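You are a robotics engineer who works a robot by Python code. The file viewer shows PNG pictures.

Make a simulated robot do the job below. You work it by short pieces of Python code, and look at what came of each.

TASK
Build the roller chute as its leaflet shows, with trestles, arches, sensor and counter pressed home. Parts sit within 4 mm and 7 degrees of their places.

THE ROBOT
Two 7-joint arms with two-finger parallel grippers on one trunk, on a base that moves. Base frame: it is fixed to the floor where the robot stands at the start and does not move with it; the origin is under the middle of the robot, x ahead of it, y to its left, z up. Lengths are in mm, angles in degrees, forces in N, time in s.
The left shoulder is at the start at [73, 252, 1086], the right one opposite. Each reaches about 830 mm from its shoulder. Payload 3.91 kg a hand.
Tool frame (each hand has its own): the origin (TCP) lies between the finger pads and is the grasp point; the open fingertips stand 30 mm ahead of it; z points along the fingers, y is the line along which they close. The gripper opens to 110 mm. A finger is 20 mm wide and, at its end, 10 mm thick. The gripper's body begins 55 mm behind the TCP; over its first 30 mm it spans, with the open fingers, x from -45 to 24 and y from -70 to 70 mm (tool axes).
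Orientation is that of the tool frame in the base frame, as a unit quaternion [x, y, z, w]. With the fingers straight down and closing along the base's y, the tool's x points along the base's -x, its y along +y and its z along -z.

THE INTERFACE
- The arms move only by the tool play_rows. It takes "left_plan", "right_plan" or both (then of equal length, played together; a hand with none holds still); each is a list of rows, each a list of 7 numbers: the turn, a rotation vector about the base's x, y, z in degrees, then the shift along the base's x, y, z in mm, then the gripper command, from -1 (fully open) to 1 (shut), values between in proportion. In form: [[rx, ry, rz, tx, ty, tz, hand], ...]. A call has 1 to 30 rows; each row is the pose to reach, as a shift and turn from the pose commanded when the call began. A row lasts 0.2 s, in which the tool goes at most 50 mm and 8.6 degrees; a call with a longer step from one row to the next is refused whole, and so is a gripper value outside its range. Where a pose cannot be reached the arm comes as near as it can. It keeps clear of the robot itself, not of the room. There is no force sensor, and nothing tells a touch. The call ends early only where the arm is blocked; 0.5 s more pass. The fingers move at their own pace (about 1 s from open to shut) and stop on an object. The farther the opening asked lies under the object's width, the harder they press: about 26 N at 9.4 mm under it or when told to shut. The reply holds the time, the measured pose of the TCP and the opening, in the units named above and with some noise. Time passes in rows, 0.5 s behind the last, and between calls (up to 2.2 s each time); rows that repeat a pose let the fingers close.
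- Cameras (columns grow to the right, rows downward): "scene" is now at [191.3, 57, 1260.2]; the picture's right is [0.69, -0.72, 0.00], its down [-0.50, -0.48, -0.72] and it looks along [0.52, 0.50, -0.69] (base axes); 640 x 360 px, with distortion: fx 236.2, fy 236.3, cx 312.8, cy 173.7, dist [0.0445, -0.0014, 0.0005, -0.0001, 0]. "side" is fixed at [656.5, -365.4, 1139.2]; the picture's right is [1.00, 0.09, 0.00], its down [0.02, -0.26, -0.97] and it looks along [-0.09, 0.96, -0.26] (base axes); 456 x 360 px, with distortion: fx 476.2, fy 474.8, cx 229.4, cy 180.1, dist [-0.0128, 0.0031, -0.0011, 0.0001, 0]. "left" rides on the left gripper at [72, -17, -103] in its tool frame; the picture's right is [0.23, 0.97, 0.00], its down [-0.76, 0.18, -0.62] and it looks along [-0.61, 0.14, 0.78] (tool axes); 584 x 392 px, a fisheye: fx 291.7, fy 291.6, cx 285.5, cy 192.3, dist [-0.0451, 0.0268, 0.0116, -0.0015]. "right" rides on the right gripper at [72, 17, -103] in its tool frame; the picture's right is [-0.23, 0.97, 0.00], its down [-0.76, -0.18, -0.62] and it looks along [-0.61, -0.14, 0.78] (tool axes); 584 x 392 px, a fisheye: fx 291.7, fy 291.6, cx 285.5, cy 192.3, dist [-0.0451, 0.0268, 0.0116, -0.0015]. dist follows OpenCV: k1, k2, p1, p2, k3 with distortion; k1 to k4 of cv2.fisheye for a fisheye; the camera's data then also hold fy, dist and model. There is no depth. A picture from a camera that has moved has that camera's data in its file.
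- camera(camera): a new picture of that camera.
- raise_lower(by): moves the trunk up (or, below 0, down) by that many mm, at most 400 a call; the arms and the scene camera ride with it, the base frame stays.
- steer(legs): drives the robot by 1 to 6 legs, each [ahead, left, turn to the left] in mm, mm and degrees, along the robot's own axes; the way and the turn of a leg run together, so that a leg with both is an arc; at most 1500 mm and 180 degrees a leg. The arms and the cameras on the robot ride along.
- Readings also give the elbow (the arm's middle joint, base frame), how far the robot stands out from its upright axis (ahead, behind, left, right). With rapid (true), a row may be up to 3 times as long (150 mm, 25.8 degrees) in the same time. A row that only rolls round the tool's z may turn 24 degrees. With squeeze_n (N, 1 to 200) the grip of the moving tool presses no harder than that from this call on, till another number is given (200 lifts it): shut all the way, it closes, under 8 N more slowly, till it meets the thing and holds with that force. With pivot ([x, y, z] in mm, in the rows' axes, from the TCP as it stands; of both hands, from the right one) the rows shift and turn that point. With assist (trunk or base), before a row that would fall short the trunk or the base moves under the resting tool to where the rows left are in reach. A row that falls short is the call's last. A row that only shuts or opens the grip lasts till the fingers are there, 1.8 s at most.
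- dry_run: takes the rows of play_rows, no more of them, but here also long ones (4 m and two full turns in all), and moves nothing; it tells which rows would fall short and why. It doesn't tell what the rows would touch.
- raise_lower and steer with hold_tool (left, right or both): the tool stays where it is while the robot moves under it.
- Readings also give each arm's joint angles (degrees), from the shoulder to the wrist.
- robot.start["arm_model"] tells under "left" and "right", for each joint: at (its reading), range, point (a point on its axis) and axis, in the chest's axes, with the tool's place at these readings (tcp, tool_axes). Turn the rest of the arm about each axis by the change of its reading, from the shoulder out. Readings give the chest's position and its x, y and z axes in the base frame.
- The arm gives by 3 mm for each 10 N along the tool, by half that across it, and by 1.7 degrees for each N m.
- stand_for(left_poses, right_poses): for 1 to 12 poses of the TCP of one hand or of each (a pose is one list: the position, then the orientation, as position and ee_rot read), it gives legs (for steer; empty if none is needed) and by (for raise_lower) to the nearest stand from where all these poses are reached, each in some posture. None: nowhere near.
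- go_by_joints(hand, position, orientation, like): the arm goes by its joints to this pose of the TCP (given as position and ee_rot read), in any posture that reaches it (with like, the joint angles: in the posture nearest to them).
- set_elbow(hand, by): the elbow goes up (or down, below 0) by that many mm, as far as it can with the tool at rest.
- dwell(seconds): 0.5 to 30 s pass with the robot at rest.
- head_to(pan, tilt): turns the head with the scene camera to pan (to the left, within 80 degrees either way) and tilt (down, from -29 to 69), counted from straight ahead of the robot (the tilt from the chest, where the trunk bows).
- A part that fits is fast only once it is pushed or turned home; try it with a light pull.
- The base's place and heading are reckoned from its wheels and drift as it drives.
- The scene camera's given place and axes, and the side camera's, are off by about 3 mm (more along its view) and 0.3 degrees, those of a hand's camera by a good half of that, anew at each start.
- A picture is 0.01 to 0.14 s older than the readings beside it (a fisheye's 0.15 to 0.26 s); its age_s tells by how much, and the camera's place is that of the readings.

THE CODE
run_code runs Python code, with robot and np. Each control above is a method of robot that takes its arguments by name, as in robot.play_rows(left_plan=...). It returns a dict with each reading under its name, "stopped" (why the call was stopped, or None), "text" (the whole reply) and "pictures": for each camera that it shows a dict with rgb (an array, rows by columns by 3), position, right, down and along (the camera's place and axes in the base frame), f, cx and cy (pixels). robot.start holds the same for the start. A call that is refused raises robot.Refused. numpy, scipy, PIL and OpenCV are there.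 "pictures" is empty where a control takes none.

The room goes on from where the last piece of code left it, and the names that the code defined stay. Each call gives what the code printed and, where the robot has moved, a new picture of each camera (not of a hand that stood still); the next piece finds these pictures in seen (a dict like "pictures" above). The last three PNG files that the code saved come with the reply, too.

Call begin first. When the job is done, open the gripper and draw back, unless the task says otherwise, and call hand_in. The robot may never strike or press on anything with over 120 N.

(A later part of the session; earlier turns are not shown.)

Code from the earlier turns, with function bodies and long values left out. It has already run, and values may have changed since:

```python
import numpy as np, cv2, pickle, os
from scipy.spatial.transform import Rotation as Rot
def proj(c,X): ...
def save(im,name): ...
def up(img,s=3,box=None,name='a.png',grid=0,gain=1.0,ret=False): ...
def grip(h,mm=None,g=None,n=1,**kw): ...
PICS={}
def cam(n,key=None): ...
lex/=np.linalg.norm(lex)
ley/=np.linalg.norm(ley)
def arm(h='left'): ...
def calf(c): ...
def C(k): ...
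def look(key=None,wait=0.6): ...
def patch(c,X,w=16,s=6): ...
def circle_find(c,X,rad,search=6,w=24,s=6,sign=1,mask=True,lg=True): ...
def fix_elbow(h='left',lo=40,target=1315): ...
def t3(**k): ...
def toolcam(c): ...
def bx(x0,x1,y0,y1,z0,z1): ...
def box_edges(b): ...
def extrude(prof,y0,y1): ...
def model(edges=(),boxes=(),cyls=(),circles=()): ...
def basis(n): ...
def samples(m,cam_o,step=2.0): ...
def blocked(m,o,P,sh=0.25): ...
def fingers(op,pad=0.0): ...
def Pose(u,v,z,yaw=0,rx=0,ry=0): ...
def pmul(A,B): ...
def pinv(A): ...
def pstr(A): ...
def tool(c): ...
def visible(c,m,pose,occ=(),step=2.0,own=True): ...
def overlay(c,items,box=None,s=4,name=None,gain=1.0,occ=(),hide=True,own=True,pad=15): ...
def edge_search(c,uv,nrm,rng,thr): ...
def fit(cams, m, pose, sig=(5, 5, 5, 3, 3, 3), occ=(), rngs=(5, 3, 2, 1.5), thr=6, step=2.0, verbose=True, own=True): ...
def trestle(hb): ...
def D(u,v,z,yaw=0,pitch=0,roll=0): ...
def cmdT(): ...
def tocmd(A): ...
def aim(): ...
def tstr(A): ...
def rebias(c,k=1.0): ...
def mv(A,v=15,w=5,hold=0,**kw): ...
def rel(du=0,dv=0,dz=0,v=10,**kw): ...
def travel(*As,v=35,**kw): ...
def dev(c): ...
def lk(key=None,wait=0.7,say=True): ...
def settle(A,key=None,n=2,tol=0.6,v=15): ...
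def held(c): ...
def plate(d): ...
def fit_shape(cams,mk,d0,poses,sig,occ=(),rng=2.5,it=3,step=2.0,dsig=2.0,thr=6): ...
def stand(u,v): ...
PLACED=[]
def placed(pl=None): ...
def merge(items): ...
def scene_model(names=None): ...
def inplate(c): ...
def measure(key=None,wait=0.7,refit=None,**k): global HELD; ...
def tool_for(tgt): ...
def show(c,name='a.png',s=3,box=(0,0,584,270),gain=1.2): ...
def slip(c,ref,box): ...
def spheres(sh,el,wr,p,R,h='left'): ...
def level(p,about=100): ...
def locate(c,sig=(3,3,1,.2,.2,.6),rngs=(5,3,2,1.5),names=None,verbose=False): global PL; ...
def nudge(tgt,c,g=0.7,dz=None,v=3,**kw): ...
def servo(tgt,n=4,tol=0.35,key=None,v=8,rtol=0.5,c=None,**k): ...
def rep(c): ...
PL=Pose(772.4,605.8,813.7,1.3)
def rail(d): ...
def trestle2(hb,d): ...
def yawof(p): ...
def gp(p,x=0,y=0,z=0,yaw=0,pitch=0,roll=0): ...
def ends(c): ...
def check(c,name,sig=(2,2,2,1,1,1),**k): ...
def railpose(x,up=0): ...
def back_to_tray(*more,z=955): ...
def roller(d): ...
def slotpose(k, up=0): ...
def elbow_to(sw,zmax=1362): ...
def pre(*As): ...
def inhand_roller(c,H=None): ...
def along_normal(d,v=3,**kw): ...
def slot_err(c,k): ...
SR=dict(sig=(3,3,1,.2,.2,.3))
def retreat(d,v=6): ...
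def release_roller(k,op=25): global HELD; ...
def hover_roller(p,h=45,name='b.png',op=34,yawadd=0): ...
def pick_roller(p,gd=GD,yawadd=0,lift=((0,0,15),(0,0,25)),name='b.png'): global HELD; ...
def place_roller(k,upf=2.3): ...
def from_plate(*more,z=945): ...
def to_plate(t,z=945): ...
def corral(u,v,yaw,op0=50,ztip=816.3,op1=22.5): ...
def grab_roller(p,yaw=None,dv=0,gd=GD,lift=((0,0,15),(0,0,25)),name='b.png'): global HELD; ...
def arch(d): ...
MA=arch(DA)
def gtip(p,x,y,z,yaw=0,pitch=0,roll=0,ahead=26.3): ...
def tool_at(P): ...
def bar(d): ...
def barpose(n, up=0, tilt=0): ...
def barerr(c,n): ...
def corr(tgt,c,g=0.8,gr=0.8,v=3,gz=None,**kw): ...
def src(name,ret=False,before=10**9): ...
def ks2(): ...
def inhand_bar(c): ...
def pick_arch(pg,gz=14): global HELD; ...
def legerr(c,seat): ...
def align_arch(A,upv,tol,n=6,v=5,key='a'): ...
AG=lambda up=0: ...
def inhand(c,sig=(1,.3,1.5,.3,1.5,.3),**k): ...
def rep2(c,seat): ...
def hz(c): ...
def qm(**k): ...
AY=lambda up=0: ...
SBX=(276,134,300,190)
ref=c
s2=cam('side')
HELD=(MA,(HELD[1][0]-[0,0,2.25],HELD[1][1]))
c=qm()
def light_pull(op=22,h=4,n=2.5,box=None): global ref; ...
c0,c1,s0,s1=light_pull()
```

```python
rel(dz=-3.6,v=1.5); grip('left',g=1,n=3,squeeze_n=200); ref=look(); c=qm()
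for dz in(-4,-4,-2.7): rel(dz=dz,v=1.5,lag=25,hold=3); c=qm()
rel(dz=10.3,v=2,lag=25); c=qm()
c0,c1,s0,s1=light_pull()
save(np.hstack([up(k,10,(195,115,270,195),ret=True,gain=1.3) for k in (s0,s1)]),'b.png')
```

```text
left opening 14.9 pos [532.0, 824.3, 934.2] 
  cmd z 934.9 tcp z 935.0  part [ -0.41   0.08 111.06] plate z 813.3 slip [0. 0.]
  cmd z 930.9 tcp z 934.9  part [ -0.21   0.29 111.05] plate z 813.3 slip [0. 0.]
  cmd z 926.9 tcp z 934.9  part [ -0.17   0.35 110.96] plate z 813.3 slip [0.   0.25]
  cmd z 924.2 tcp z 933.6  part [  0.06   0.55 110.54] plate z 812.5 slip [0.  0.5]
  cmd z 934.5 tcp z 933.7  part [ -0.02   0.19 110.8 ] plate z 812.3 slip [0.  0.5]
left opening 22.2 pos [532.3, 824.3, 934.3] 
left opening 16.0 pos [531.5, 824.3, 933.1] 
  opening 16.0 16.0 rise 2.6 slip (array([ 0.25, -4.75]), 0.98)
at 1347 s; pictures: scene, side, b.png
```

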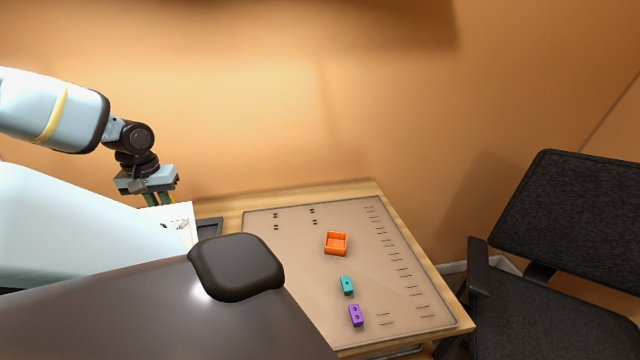

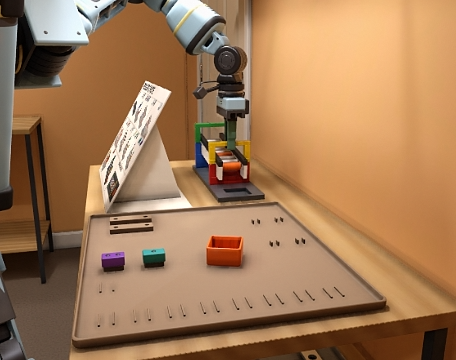

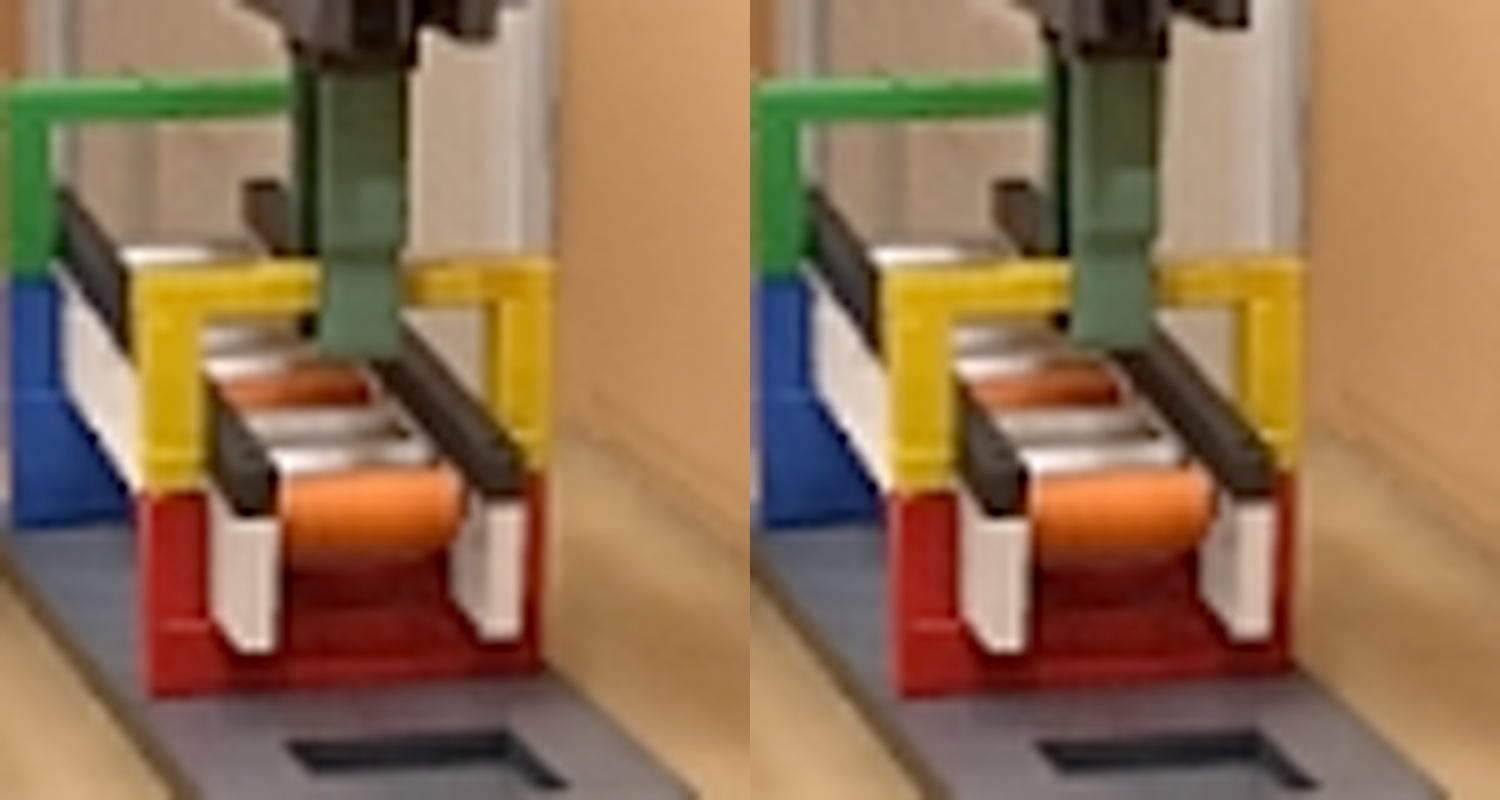

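```python
grip('left',30,n=2,squeeze_n=200); HELD=None; rel(dz=45,v=9)
PLACED.append(('yellow',MA,Pose(0,0.2,111.5))); c=measure(**SR); r_=check(c,'yellow',sig=(2,2,3,1,1,1))
travel(D(769,700,995,1.5),gp(pmul(PL,AG(1.3)),0,0,50),v=25); c=measure(**SR); r_=check(c,'green',sig=(2,2,.5,.3,.3,1))
def over(name,gz,n=2,x=0,y=0,sig=(2,2,.3,.2,.2,1),v=6,tol=0.3):
    # bring the open fingers to a placed part, centred by the picture
    global HELD
    m=[k for k in PLACED if k[0]==name][0]
    P_=pmul(PL,m[2]); mv(gp(P_,x,y,gz),v=v)
    for i in range(n+1):
        c=look(); locate(c,**SR); rebias(c); P_=fit(c,m[1],pmul(PL,m[2]),sig,step=1.2,verbose=False); h=pmul(pinv(tool(c)),P_); print('  part in tool',pstr(h))
        T_=gp(P_,x,y,gz); d=T_[0]-c['P']; dr=(T_[1]*c['R'].inv()).as_rotvec()
        if (np.abs(d[:2]).max()<tol and abs(d[2])<1.2 and np.degrees(np.abs(dr)).max()<0.4) or i==n: break
        A=aim(); mv((A[0]+0.7*d,Rot.from_rotvec(0.6*dr)*A[1]),v=3)
    return c,h
c,h=over('green',12,n=4); show(c,box=(200,0,420,230),s=5,gain=1.3)
```

```text
left opening 29.3 pos [533.4, 823.5, 937.3] 
  part in plate: - | plate [768.8 606.1 812.3] 1.66 | cmd z 983.5 open 29.3
   yellow p [ -0.74  -0.17 113.31] yaw -0.23 ry -0.34 rx -0.03 | off [-0.74 -0.37  1.81]
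tcp [762.98 802.21 991.7 ] ypr [ 1.49  0.03 -0.47] err [-1.86  1.54 -1.79] q [74.3, 138.4, -96.0, 83.9, 127.3, -63.1, -4.4] clear [('leaf', 54, 'cam')]
  part in plate: - | plate [768.6 606.7 812.5] 1.6 | cmd z 993.5 open 29.3
   green p [  0.11 195.09 131.96] yaw -0.17 ry -0.03 rx 0.02 | off [0.16 0.27 0.46]
  part in tool p [ 0.54  0.53 12.29] yaw -179.81 ry -0.08 rx -179.81
  part in tool p [-0.16 -0.74 12.28] yaw -179.80 ry -0.04 rx -179.76
  part in tool p [ 0.03  0.23 11.24] yaw -179.83 ry -0.18 rx 179.75
at 1360 s; pictures: scene, left, side, a.png
```

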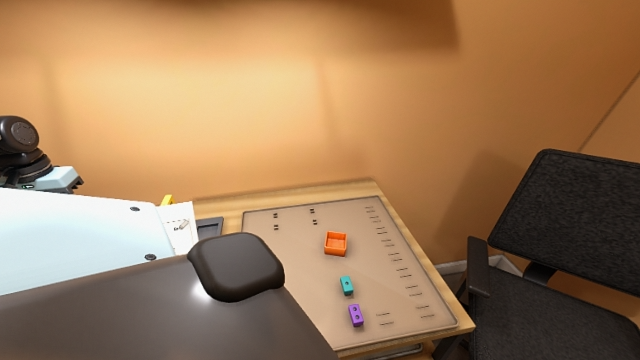

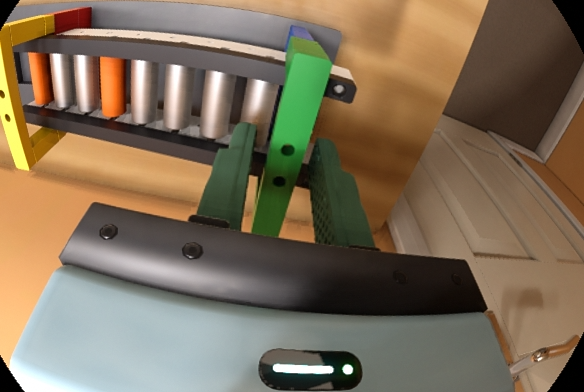

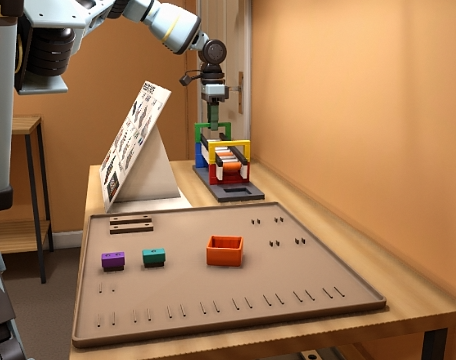

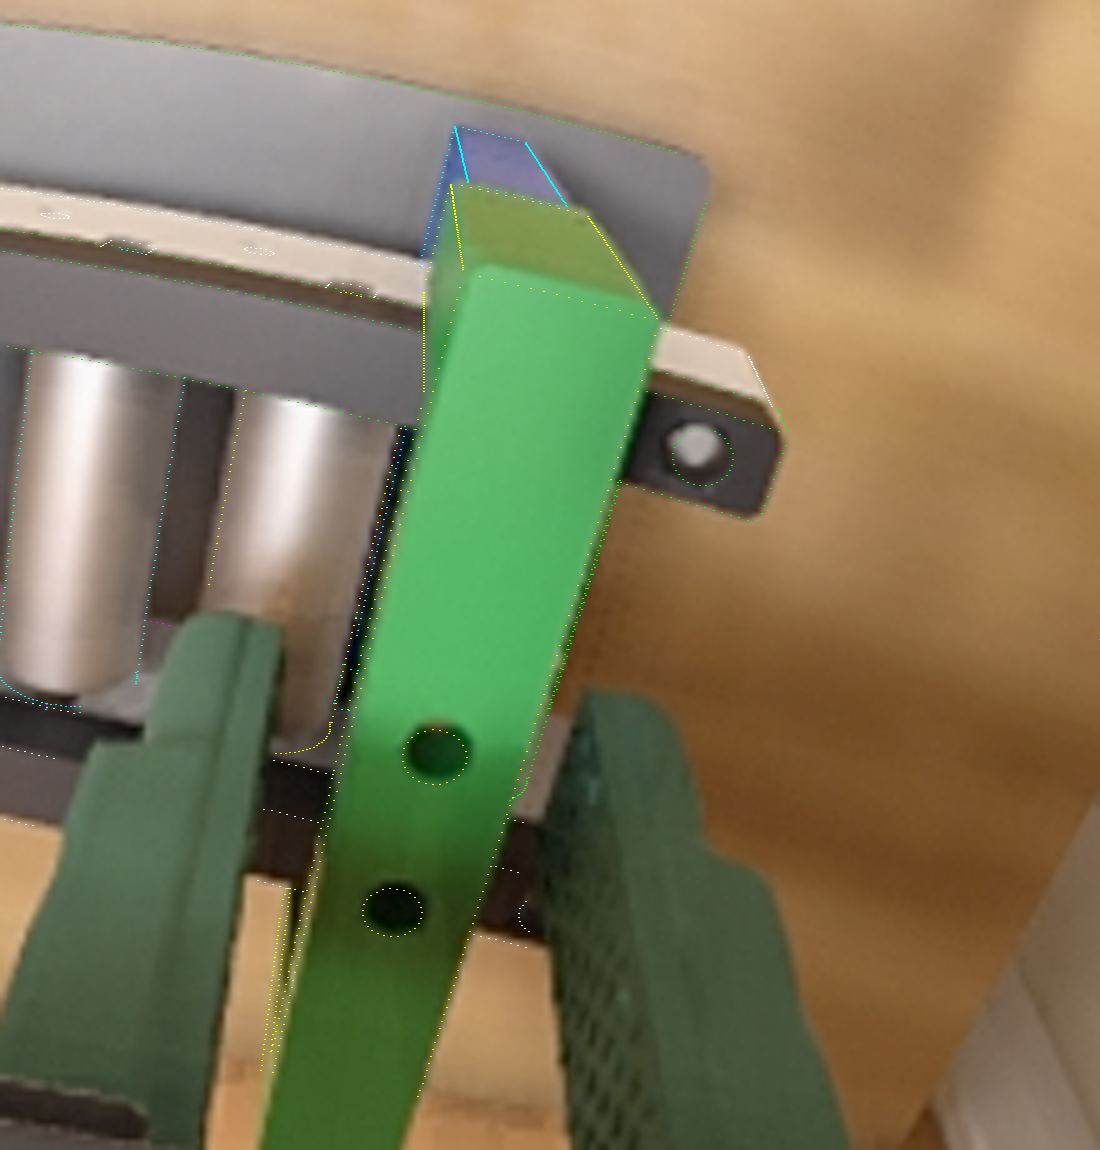

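```python
c0,c1,s0,s1=light_pull()
save(np.hstack([up(k,10,(185,100,260,180),ret=True,gain=1.3) for k in (s0,s1)]),'b.png')
```

```text
left opening 21.8 pos [463.3, 1006.0, 956.2] 
left opening 15.7 pos [463.3, 1006.0, 956.2] 
  opening 15.7 15.7 rise 4.3 slip (array([0., 0.]), 1.0)
at 1365 s; pictures: scene, left, side, b.png
```

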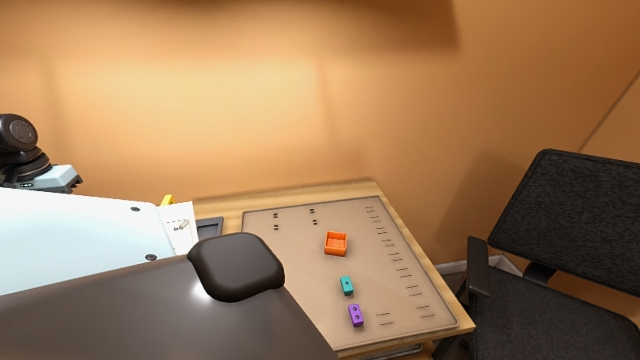

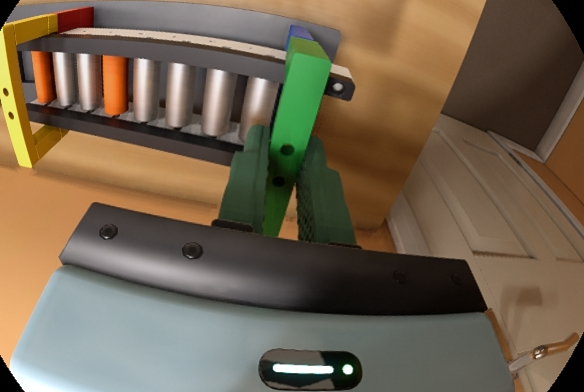

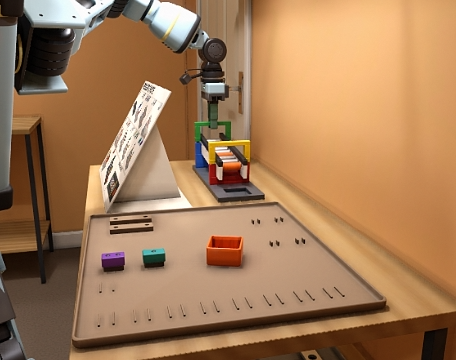

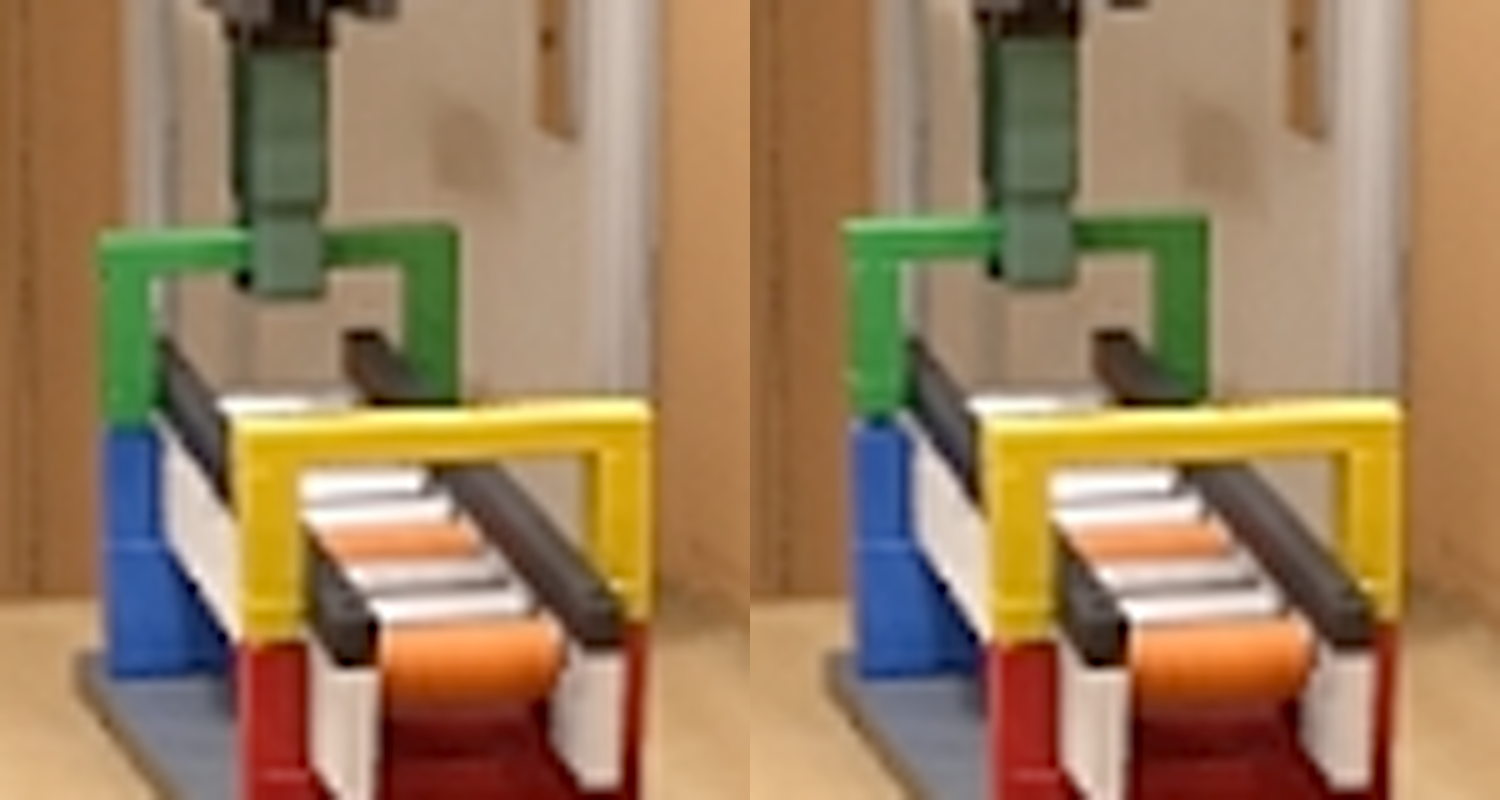

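```python
def qa(name):
    c=look(); locate(c,**SR); m=[k for k in PLACED if k[0]==name][0]
    print('  cmd z %.1f tcp z %.1f'%(cmdT()[0][2],c['P'][2]),'tool in plate',np.round(pmul(pinv(PL),tool(c))[0],2),'plate',np.round(PL[0],1),'slip',slip(c,ref,SBX)[0]); return c
rel(dz=-4.2,v=1.5); grip('left',22,n=2,squeeze_n=200); grip('left',g=1,n=3); ref=look(); c=qa('green')
for dz in(-4,-4,-2.7): rel(dz=dz,v=1.5,lag=25,hold=3); c=qa('green')
rel(dz=10.0,v=2,lag=25); c=qa('green')
c0,c1,s0,s1=light_pull()
save(np.hstack([up(k,10,(185,100,260,180),ret=True,gain=1.3) for k in (s0,s1)]),'b.png')
```

```text
left opening 21.8 pos [462.7, 1007.0, 955.7] 
left opening 14.8 pos [462.7, 1007.0, 955.7] 
  cmd z 956.4 tcp z 957.0 tool in plate [  0.08 196.13 144.17] plate [769.2 605.4 813.3] slip [0. 0.]
  cmd z 952.4 tcp z 957.1 tool in plate [ -0.26 195.48 144.37] plate [769.1 605.7 813.4] slip [0. 0.]
  cmd z 948.4 tcp z 955.9 tool in plate [ -0.28 195.24 143.88] plate [769.3 607.1 812.2] slip [0. 0.]
  cmd z 945.7 tcp z 956.7 tool in plate [ -0.3  195.46 144.09] plate [768.9 606.6 813. ] slip [0.25 0.25]
  cmd z 955.7 tcp z 956.8 tool in plate [ -0.14 195.41 143.72] plate [768.9 606.5 813.6] slip [0.25 0.25]
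left opening 21.8 pos [463.1, 1007.3, 954.4] 
left opening 16.0 pos [463.1, 1007.3, 954.4] 
  opening 16.0 15.8 rise 2.8 slip (array([-0.25, -3.75]), 0.98)
at 1382 s; pictures: scene, side, b.png
```

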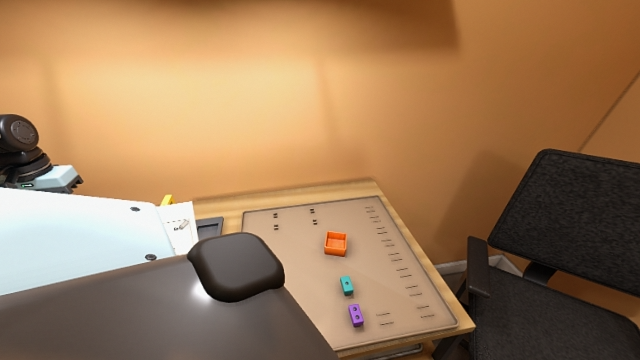

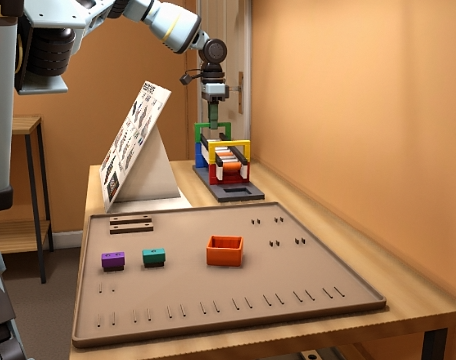

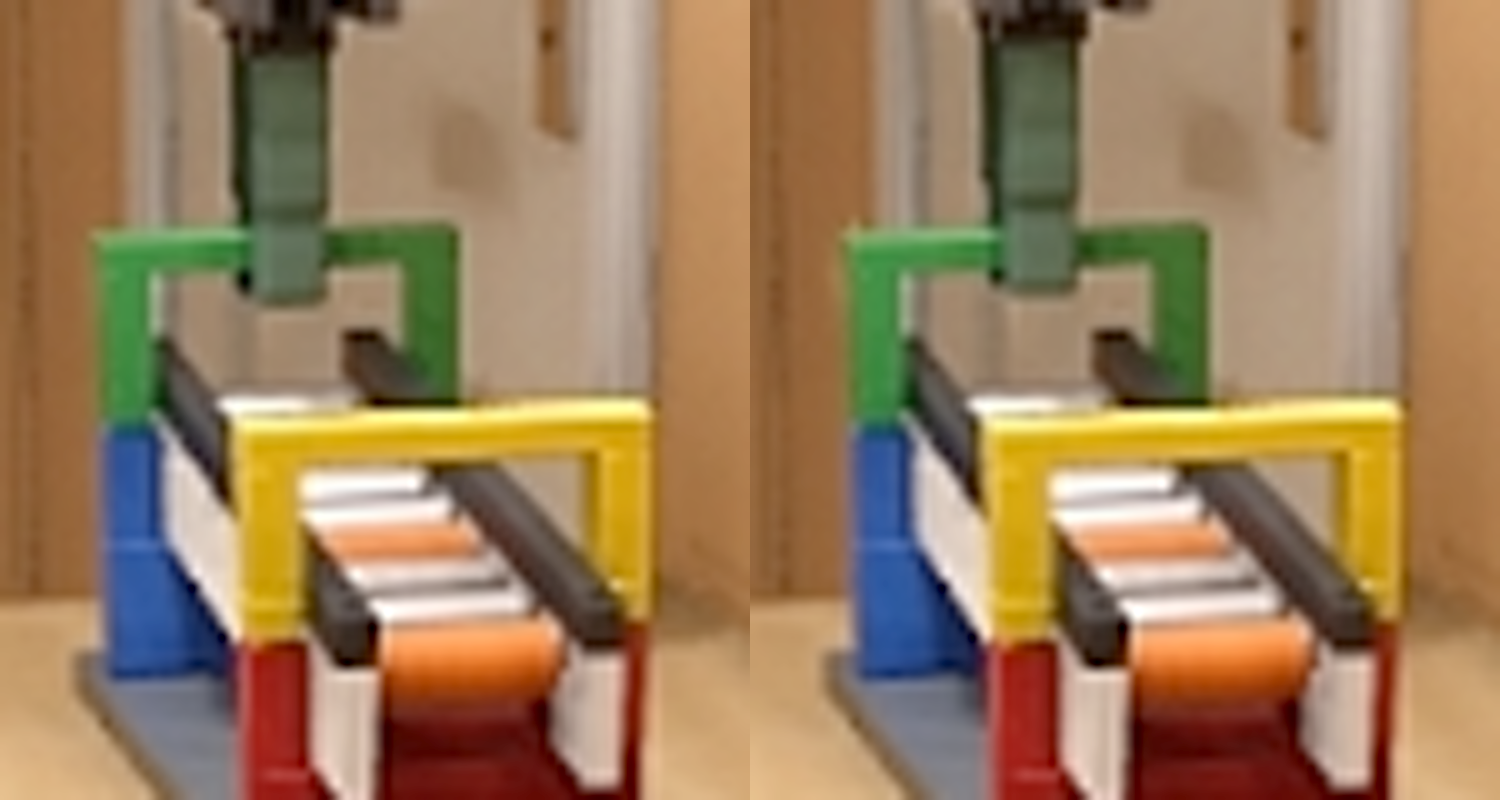

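```python
grip('left',32,n=2,squeeze_n=200); rel(dz=42,v=9); c=measure(**SR); check(c,'green',sig=(2,2,.5,.3,.3,1))
travel(D(770,700,1000,1,0,5),D(773,500,985,0,0,5),v=30); c=measure('av1',**SR); ry_=check(c,'yellow',sig=(2,2,3,1,1,1)); show(c,gain=1.2)
travel(D(760,330,955,0),D(690,200,935,0),v=30); stand(-10,401); arm(); pre(D(520,170,900,0),D(481,170,850,0))
```

```text
left opening 31.9 pos [463.1, 1007.7, 958.7] 
  part in plate: - | plate [768.6 606.5 813. ] 1.63 | cmd z 1001.7 open 31.9
   green p [ -0.02 194.66 131.75] yaw -0.17 ry -0.08 rx -0.00 | off [ 0.03 -0.16  0.25]
  elbow 1352 -> 1318 swivel 41 -> 53 
tcp [775.39 499.78 983.8 ] ypr [-0.12 -0.12  4.9 ] err [ 0.6 -0.3 -1.9] q [55.3, 124.1, -56.7, 111.7, 108.7, -65.8, 52.5] clear [('lamp', 52, 'elbow'), ('leaf', 49, 'cam')]
  part in plate: - | plate [769.7 605.7 813.1] 1.69 | cmd z 985.7 open 31.9
   yellow p [ -0.23   0.06 111.56] yaw 0.16 ry 0.12 rx 0.24 | off [-0.23 -0.14  0.06]
  elbow 1250 -> 1313 swivel 68 -> 51 
tcp [689.92 201.06 934.2 ] ypr [-0.14 -0.09  0.13] err [-1.06  1.14 -1.88] q [-18.0, 131.3, 16.0, 107.6, 113.6, -51.7, 90.1] clear [('lamp', 68, 'elbow'), ('leaf', 43, 'cam')]
walk [[-71.22159273093551, -106.29681482016123, 0]] None -> [ -9.25 410.74   0.  ] -40.9
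q [-18.0, 131.3, 16.0, 107.6, 113.6, -51.7, 90.0] sh [ 238.22  482.62 1159.8 ] el [ 537.15  457.   1306.88] wr [ 563.83  208.65 1125.48] tcp [563.43 208.86 934.9 ]
  predicted {'lamp': (107, 'elbow'), 'leaflet': (132, 'fore'), 'stand': (218, 'finger'), 'wall': (325, 'fore')} q [-33. 146.  19. 111. 106. -35. 111.] err 0.0
at 1399 s; pictures: scene, right, left, side, a.png
```

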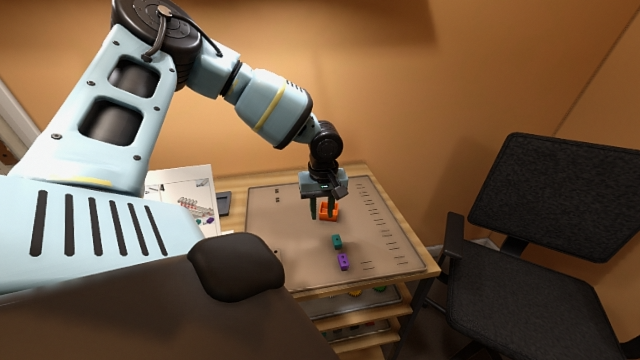

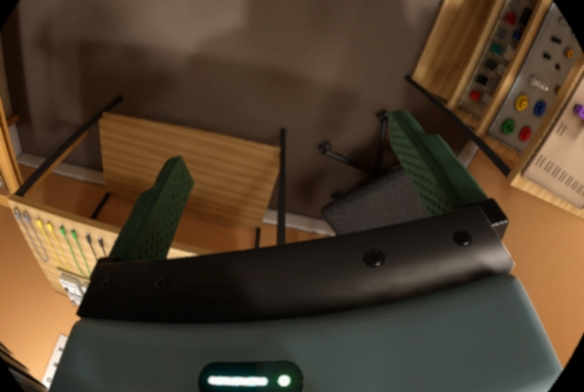

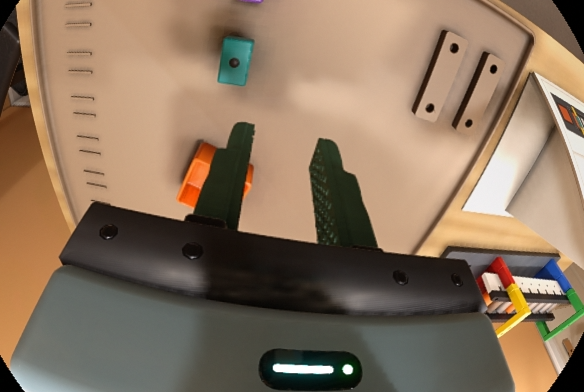

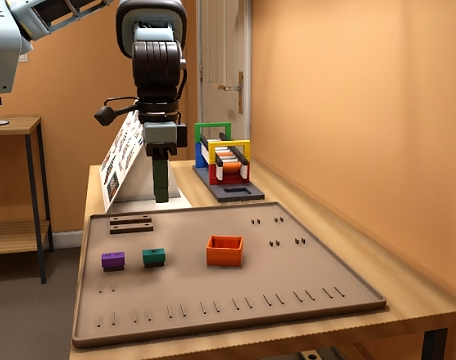

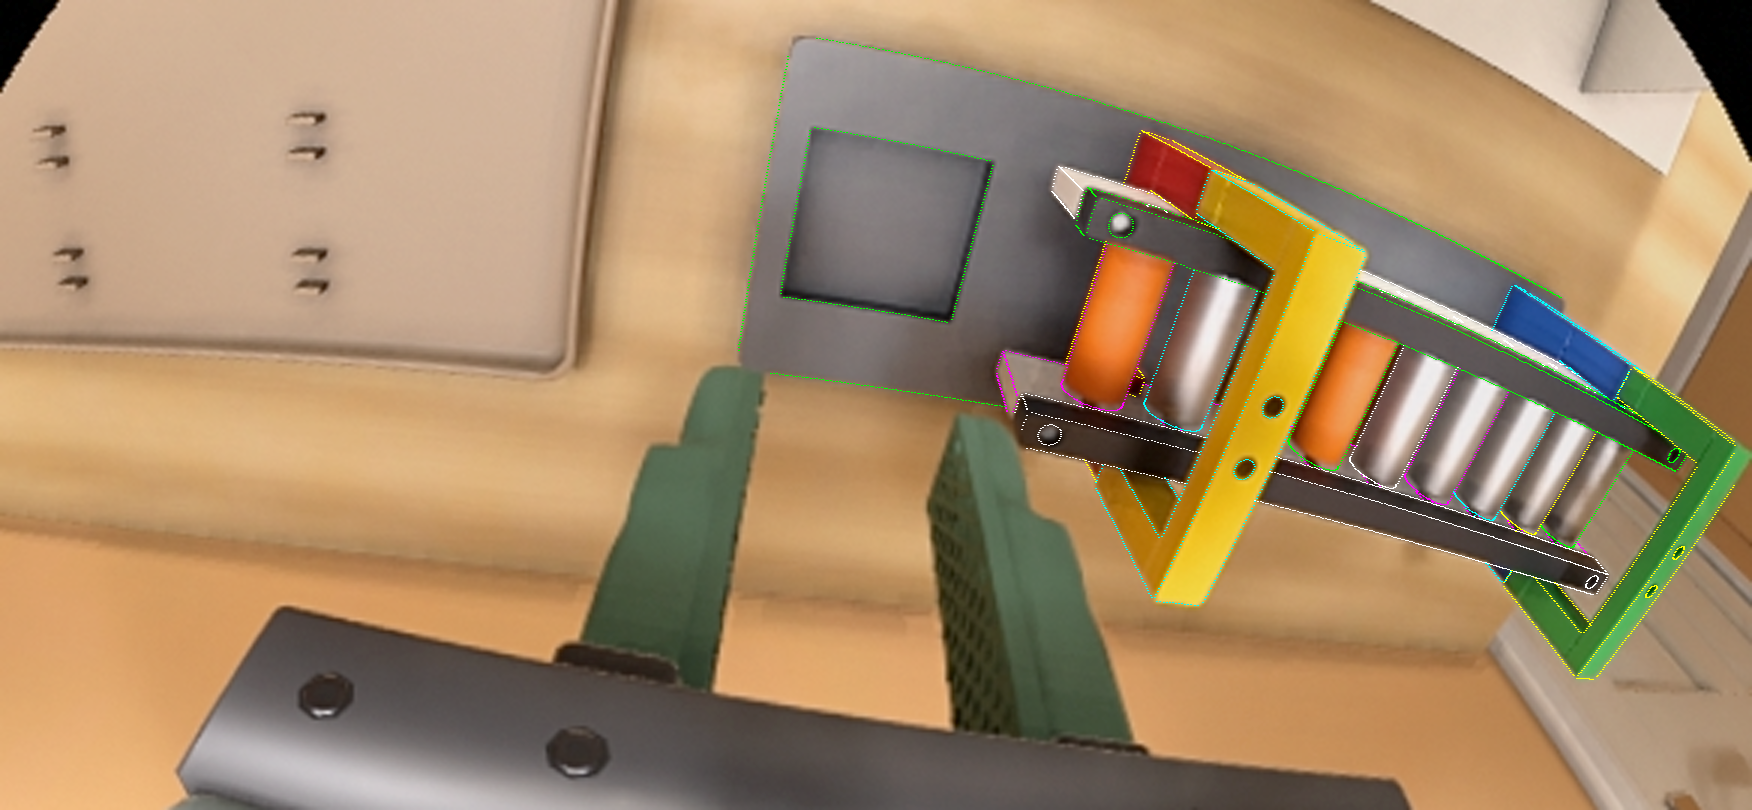

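```python
print(list(PICS.keys())[:60])
grip('left',50)
travel(D(530,168,890,0),v=25); c1=lk('k1'); rebias(c1)
travel(D(520,105,885,0,0,20),v=25); c2=lk('k2'); rebias(c2)
travel(D(520,168,890,0),D(520,245,885,0,0,-20),v=25); c3=lk('k3'); rebias(c3)
ims=[]
for c in(c1,c2,c3):
    x,y=proj(c,np.array([513,168,820.])); ims.append(up(c,6,(x-50,max(0,y-70),x+50,max(0,y-70)+150),ret=True,gain=1.2))
save(np.hstack(ims),'a.png')
```

```text
['leaf0', 'leaf365_75', 'leaf260_75', 'leaf160_75', 'leaf58_75', 'leaf110_165', 'leaf160_165', 'leaf260_165', 'leaf365_165', 'leaf335_240', 'leaf180_240', 'leaf110_240', 'S_hi', 'base1', 'base2', 'up1', 'A0', 'A1', 'A2', 'A3', 'A4', 'A5', 'A6', 'B0', 'B1', 'B2', 'B3', 'B4', 'B5', 'B6', 'B7', 'B8', 'B9', 'B10', 'B11', 'P0', 'P1', 'P2', 'P3', 'P4', 'P5', 'T0', 'T1', 'T2', 'T3', 'G30', 'R0', 'R1', 'R2', 'R3', 'R4', 'R5', 'R6', 'R7', 'R8', 'U0', 'U1', 'U2', 'U3', 'U4']
left opening 49.8 pos [465.6, 380.3, 934.6] 
tcp [530.81 167.6  891.  ] ypr [-0.14 -0.    0.  ] err [ 0.81 -0.4   1.  ] q [-32.0, 135.4, 26.6, 105.1, 107.8, -49.2, 99.8] clear []
  tool p [529.93 168.05 890.82] ypr [-0.07 -0.03  0.04] dev [-0.07  0.05  0.82] [ 0.04  0.03 -0.07] open 49.8
  elbow 1243 -> 1243 swivel 49 -> 49 
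tcp [520.92 106.3  885.4 ] ypr [-0.04 -0.18 20.01] err [0.85 1.35 1.22] q [-52.9, 146.9, 51.2, 78.7, 110.9, -81.5, 95.9] clear []
  tool p [519.96 105.47 885.26] ypr [ 0.04 -0.06 19.9 ] dev [-0.04  0.47  0.26] [-0.1   0.06  0.04] open 49.8
  elbow 1202 -> 1202 swivel 58 -> 58 
  elbow 1217 -> 1289 swivel 62 -> 38 
tcp [520.75 245.66 885.5 ] ypr [  0.09   0.24 -20.24] err [0.65 1.18 1.58] q [-10.7, 112.5, 4.5, 126.0, 77.1, -34.0, 111.6] clear [('leaf', 39, 'fore')]
  tool p [520.35 244.7  885.27] ypr [  0.15   0.23 -20.03] dev [ 0.35 -0.3   0.27] [-0.03 -0.23  0.15] open 49.8
at 1411 s; pictures: scene, left, side, a.png
```

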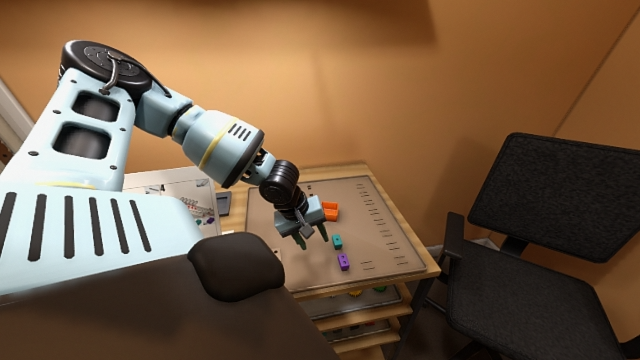

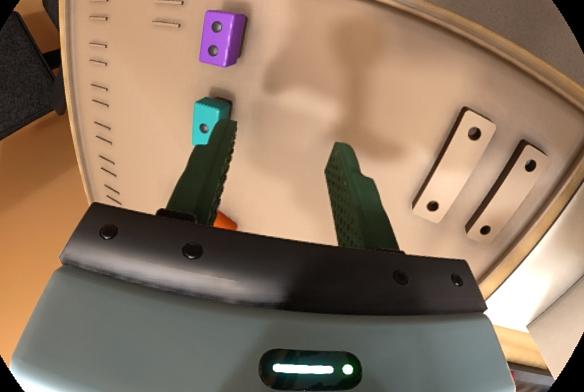

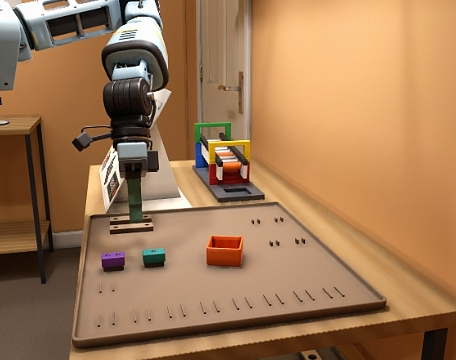

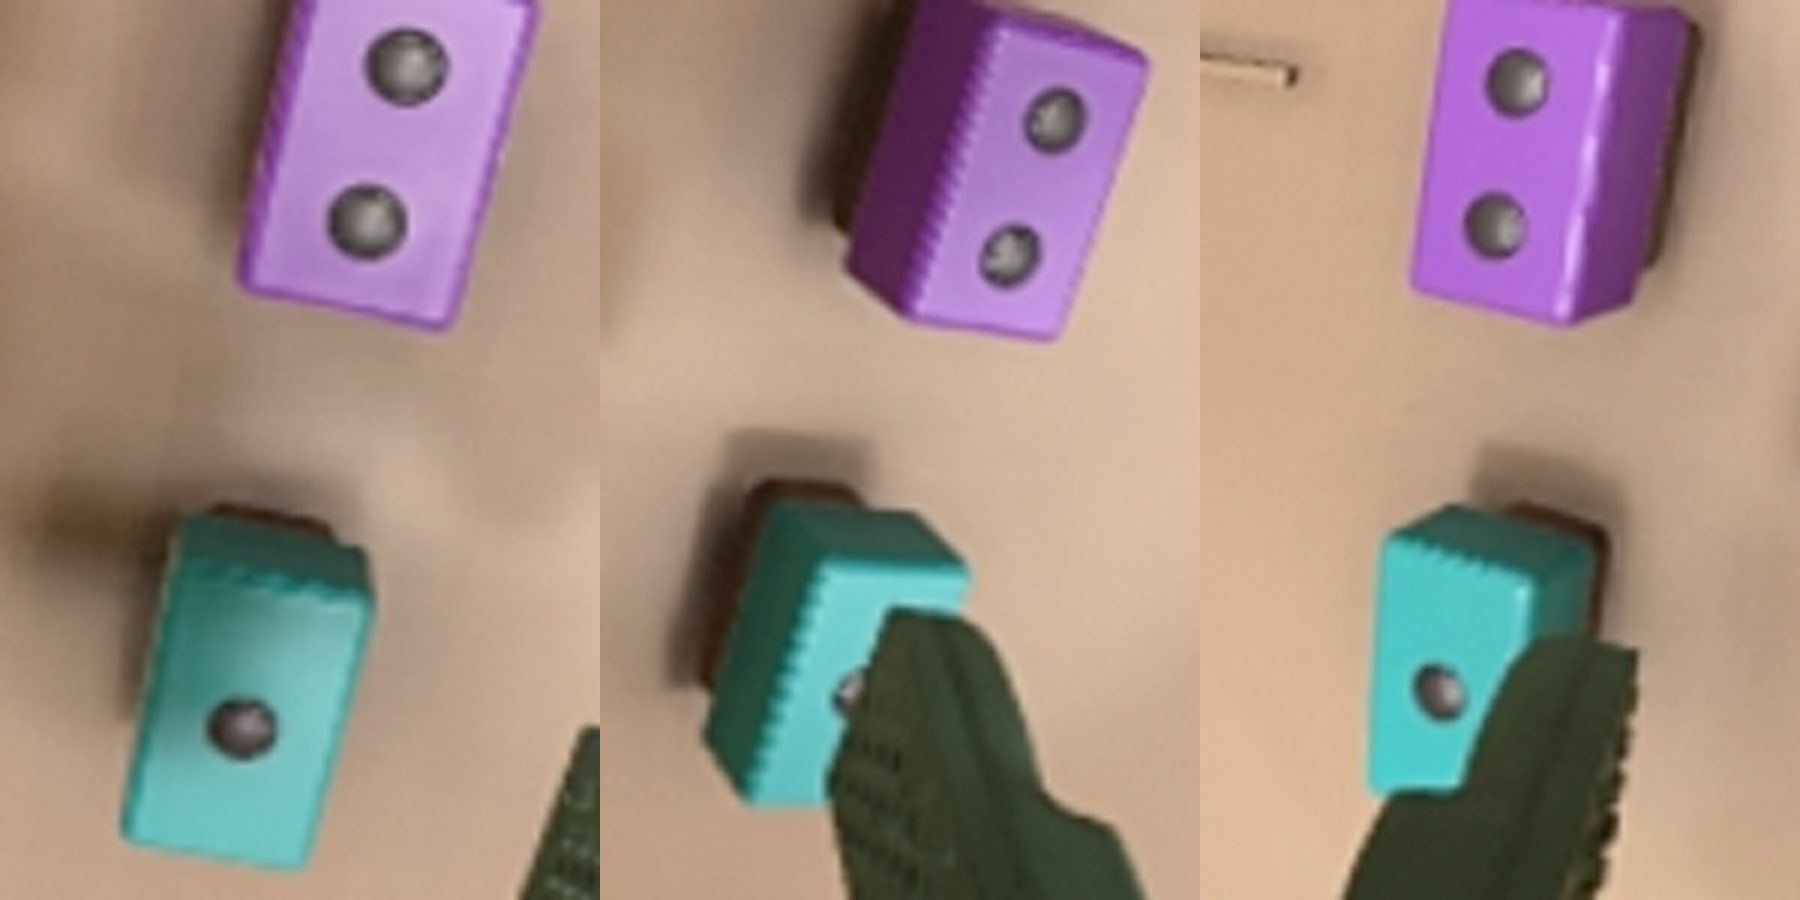

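```python
def block(d,dots=()):
    L,W,H=d[:3]; b=bx(-L,L,-W,W,-H,0)
    return model(box_edges(b),[b],[],[((x,0,0),(0,0,1),3.9) for x in dots])
cs=[C(k) for k in('k1','k2','k3')]
pp=fit(cs,block([17,11,16]),Pose(481.3,168,828,0),(4,4,3,.1,.1,2),rngs=(8,5,3,2),step=1.2)
o1_=fit_shape(cs,block,[17,11,16],[pp]*3,(.7,.7,.5,.1,.1,.3),step=1.2); 
for p_ in o1_[1]: print(pstr(p_))
pt=fit(cs,block(o1_[0]),Pose(546.2,168,828,0),(4,4,3,.1,.1,2),rngs=(8,5,3,2),step=1.2)
o2_=fit_shape(cs,block,o1_[0],[pt]*3,(.7,.7,.5,.1,.1,.3),step=1.2)
for p_ in o2_[1]: print(pstr(p_))
print(lex,ley)
ims=[]
for k in('leaf110_165','leaf160_165','leaf260_165','leaf365_165'):
    ims.append(up(PICS[k],1.6,None,ret=True))
save(np.vstack([np.hstack(ims[:2]),np.hstack(ims[2:])]),'a.png')
ims=[overlay(c,[(block(o1_[0]),p1),(block(o2_[0]),p2)],s=5,box=(proj(c,np.array([513,168,820.]))[0]-50,0,proj(c,np.array([513,168,820.]))[0]+51,180))[:, :500] for c,p1,p2 in zip(cs,o1_[1],o2_[1])]; save(np.hstack(ims),'b.png')
```

```text
fit p [479.59 168.05 828.83] yaw 2.59 ry 0.00 rx 0.00 | n 481 med 0.74 dx [-1.71  0.05  0.83  0.    0.    2.59] sd [0.12 0.13 0.26 0.1  0.1  0.61]
[17.1  10.68 16.39]
[17.16 10.47 16.53]
[17.2  10.35 16.46]
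p [479.72 166.88 828.02] yaw 1.74 ry -0.03 rx 0.06
p [479.62 168.05 828.63] yaw 2.43 ry 0.06 rx 0.02
p [479.58 168.65 829.42] yaw 1.95 ry -0.06 rx 0.04
fit p [544.46 168.35 828.14] yaw 0.26 ry -0.00 rx 0.01 | n 384 med 0.55 dx [-1.74  0.35  0.14  0.01 -0.    0.26] sd [0.22 0.14 0.31 0.1  0.1  0.72]
[17.08 10.59 16.34]
[17.01 10.7  16.23]
[17.01 10.74 16.15]
p [544.99 168.05 828.68] yaw 0.81 ry 0.01 rx 0.01
p [544.71 169.13 827.62] yaw 0.32 ry -0.02 rx 0.08
p [544.14 169.   828.26] yaw 0.35 ry -0.02 rx 0.02
[ 0.36 -0.93  0.01] [-0.44 -0.17 -0.88]
at 1411 s; pictures: a.png, b.png
```

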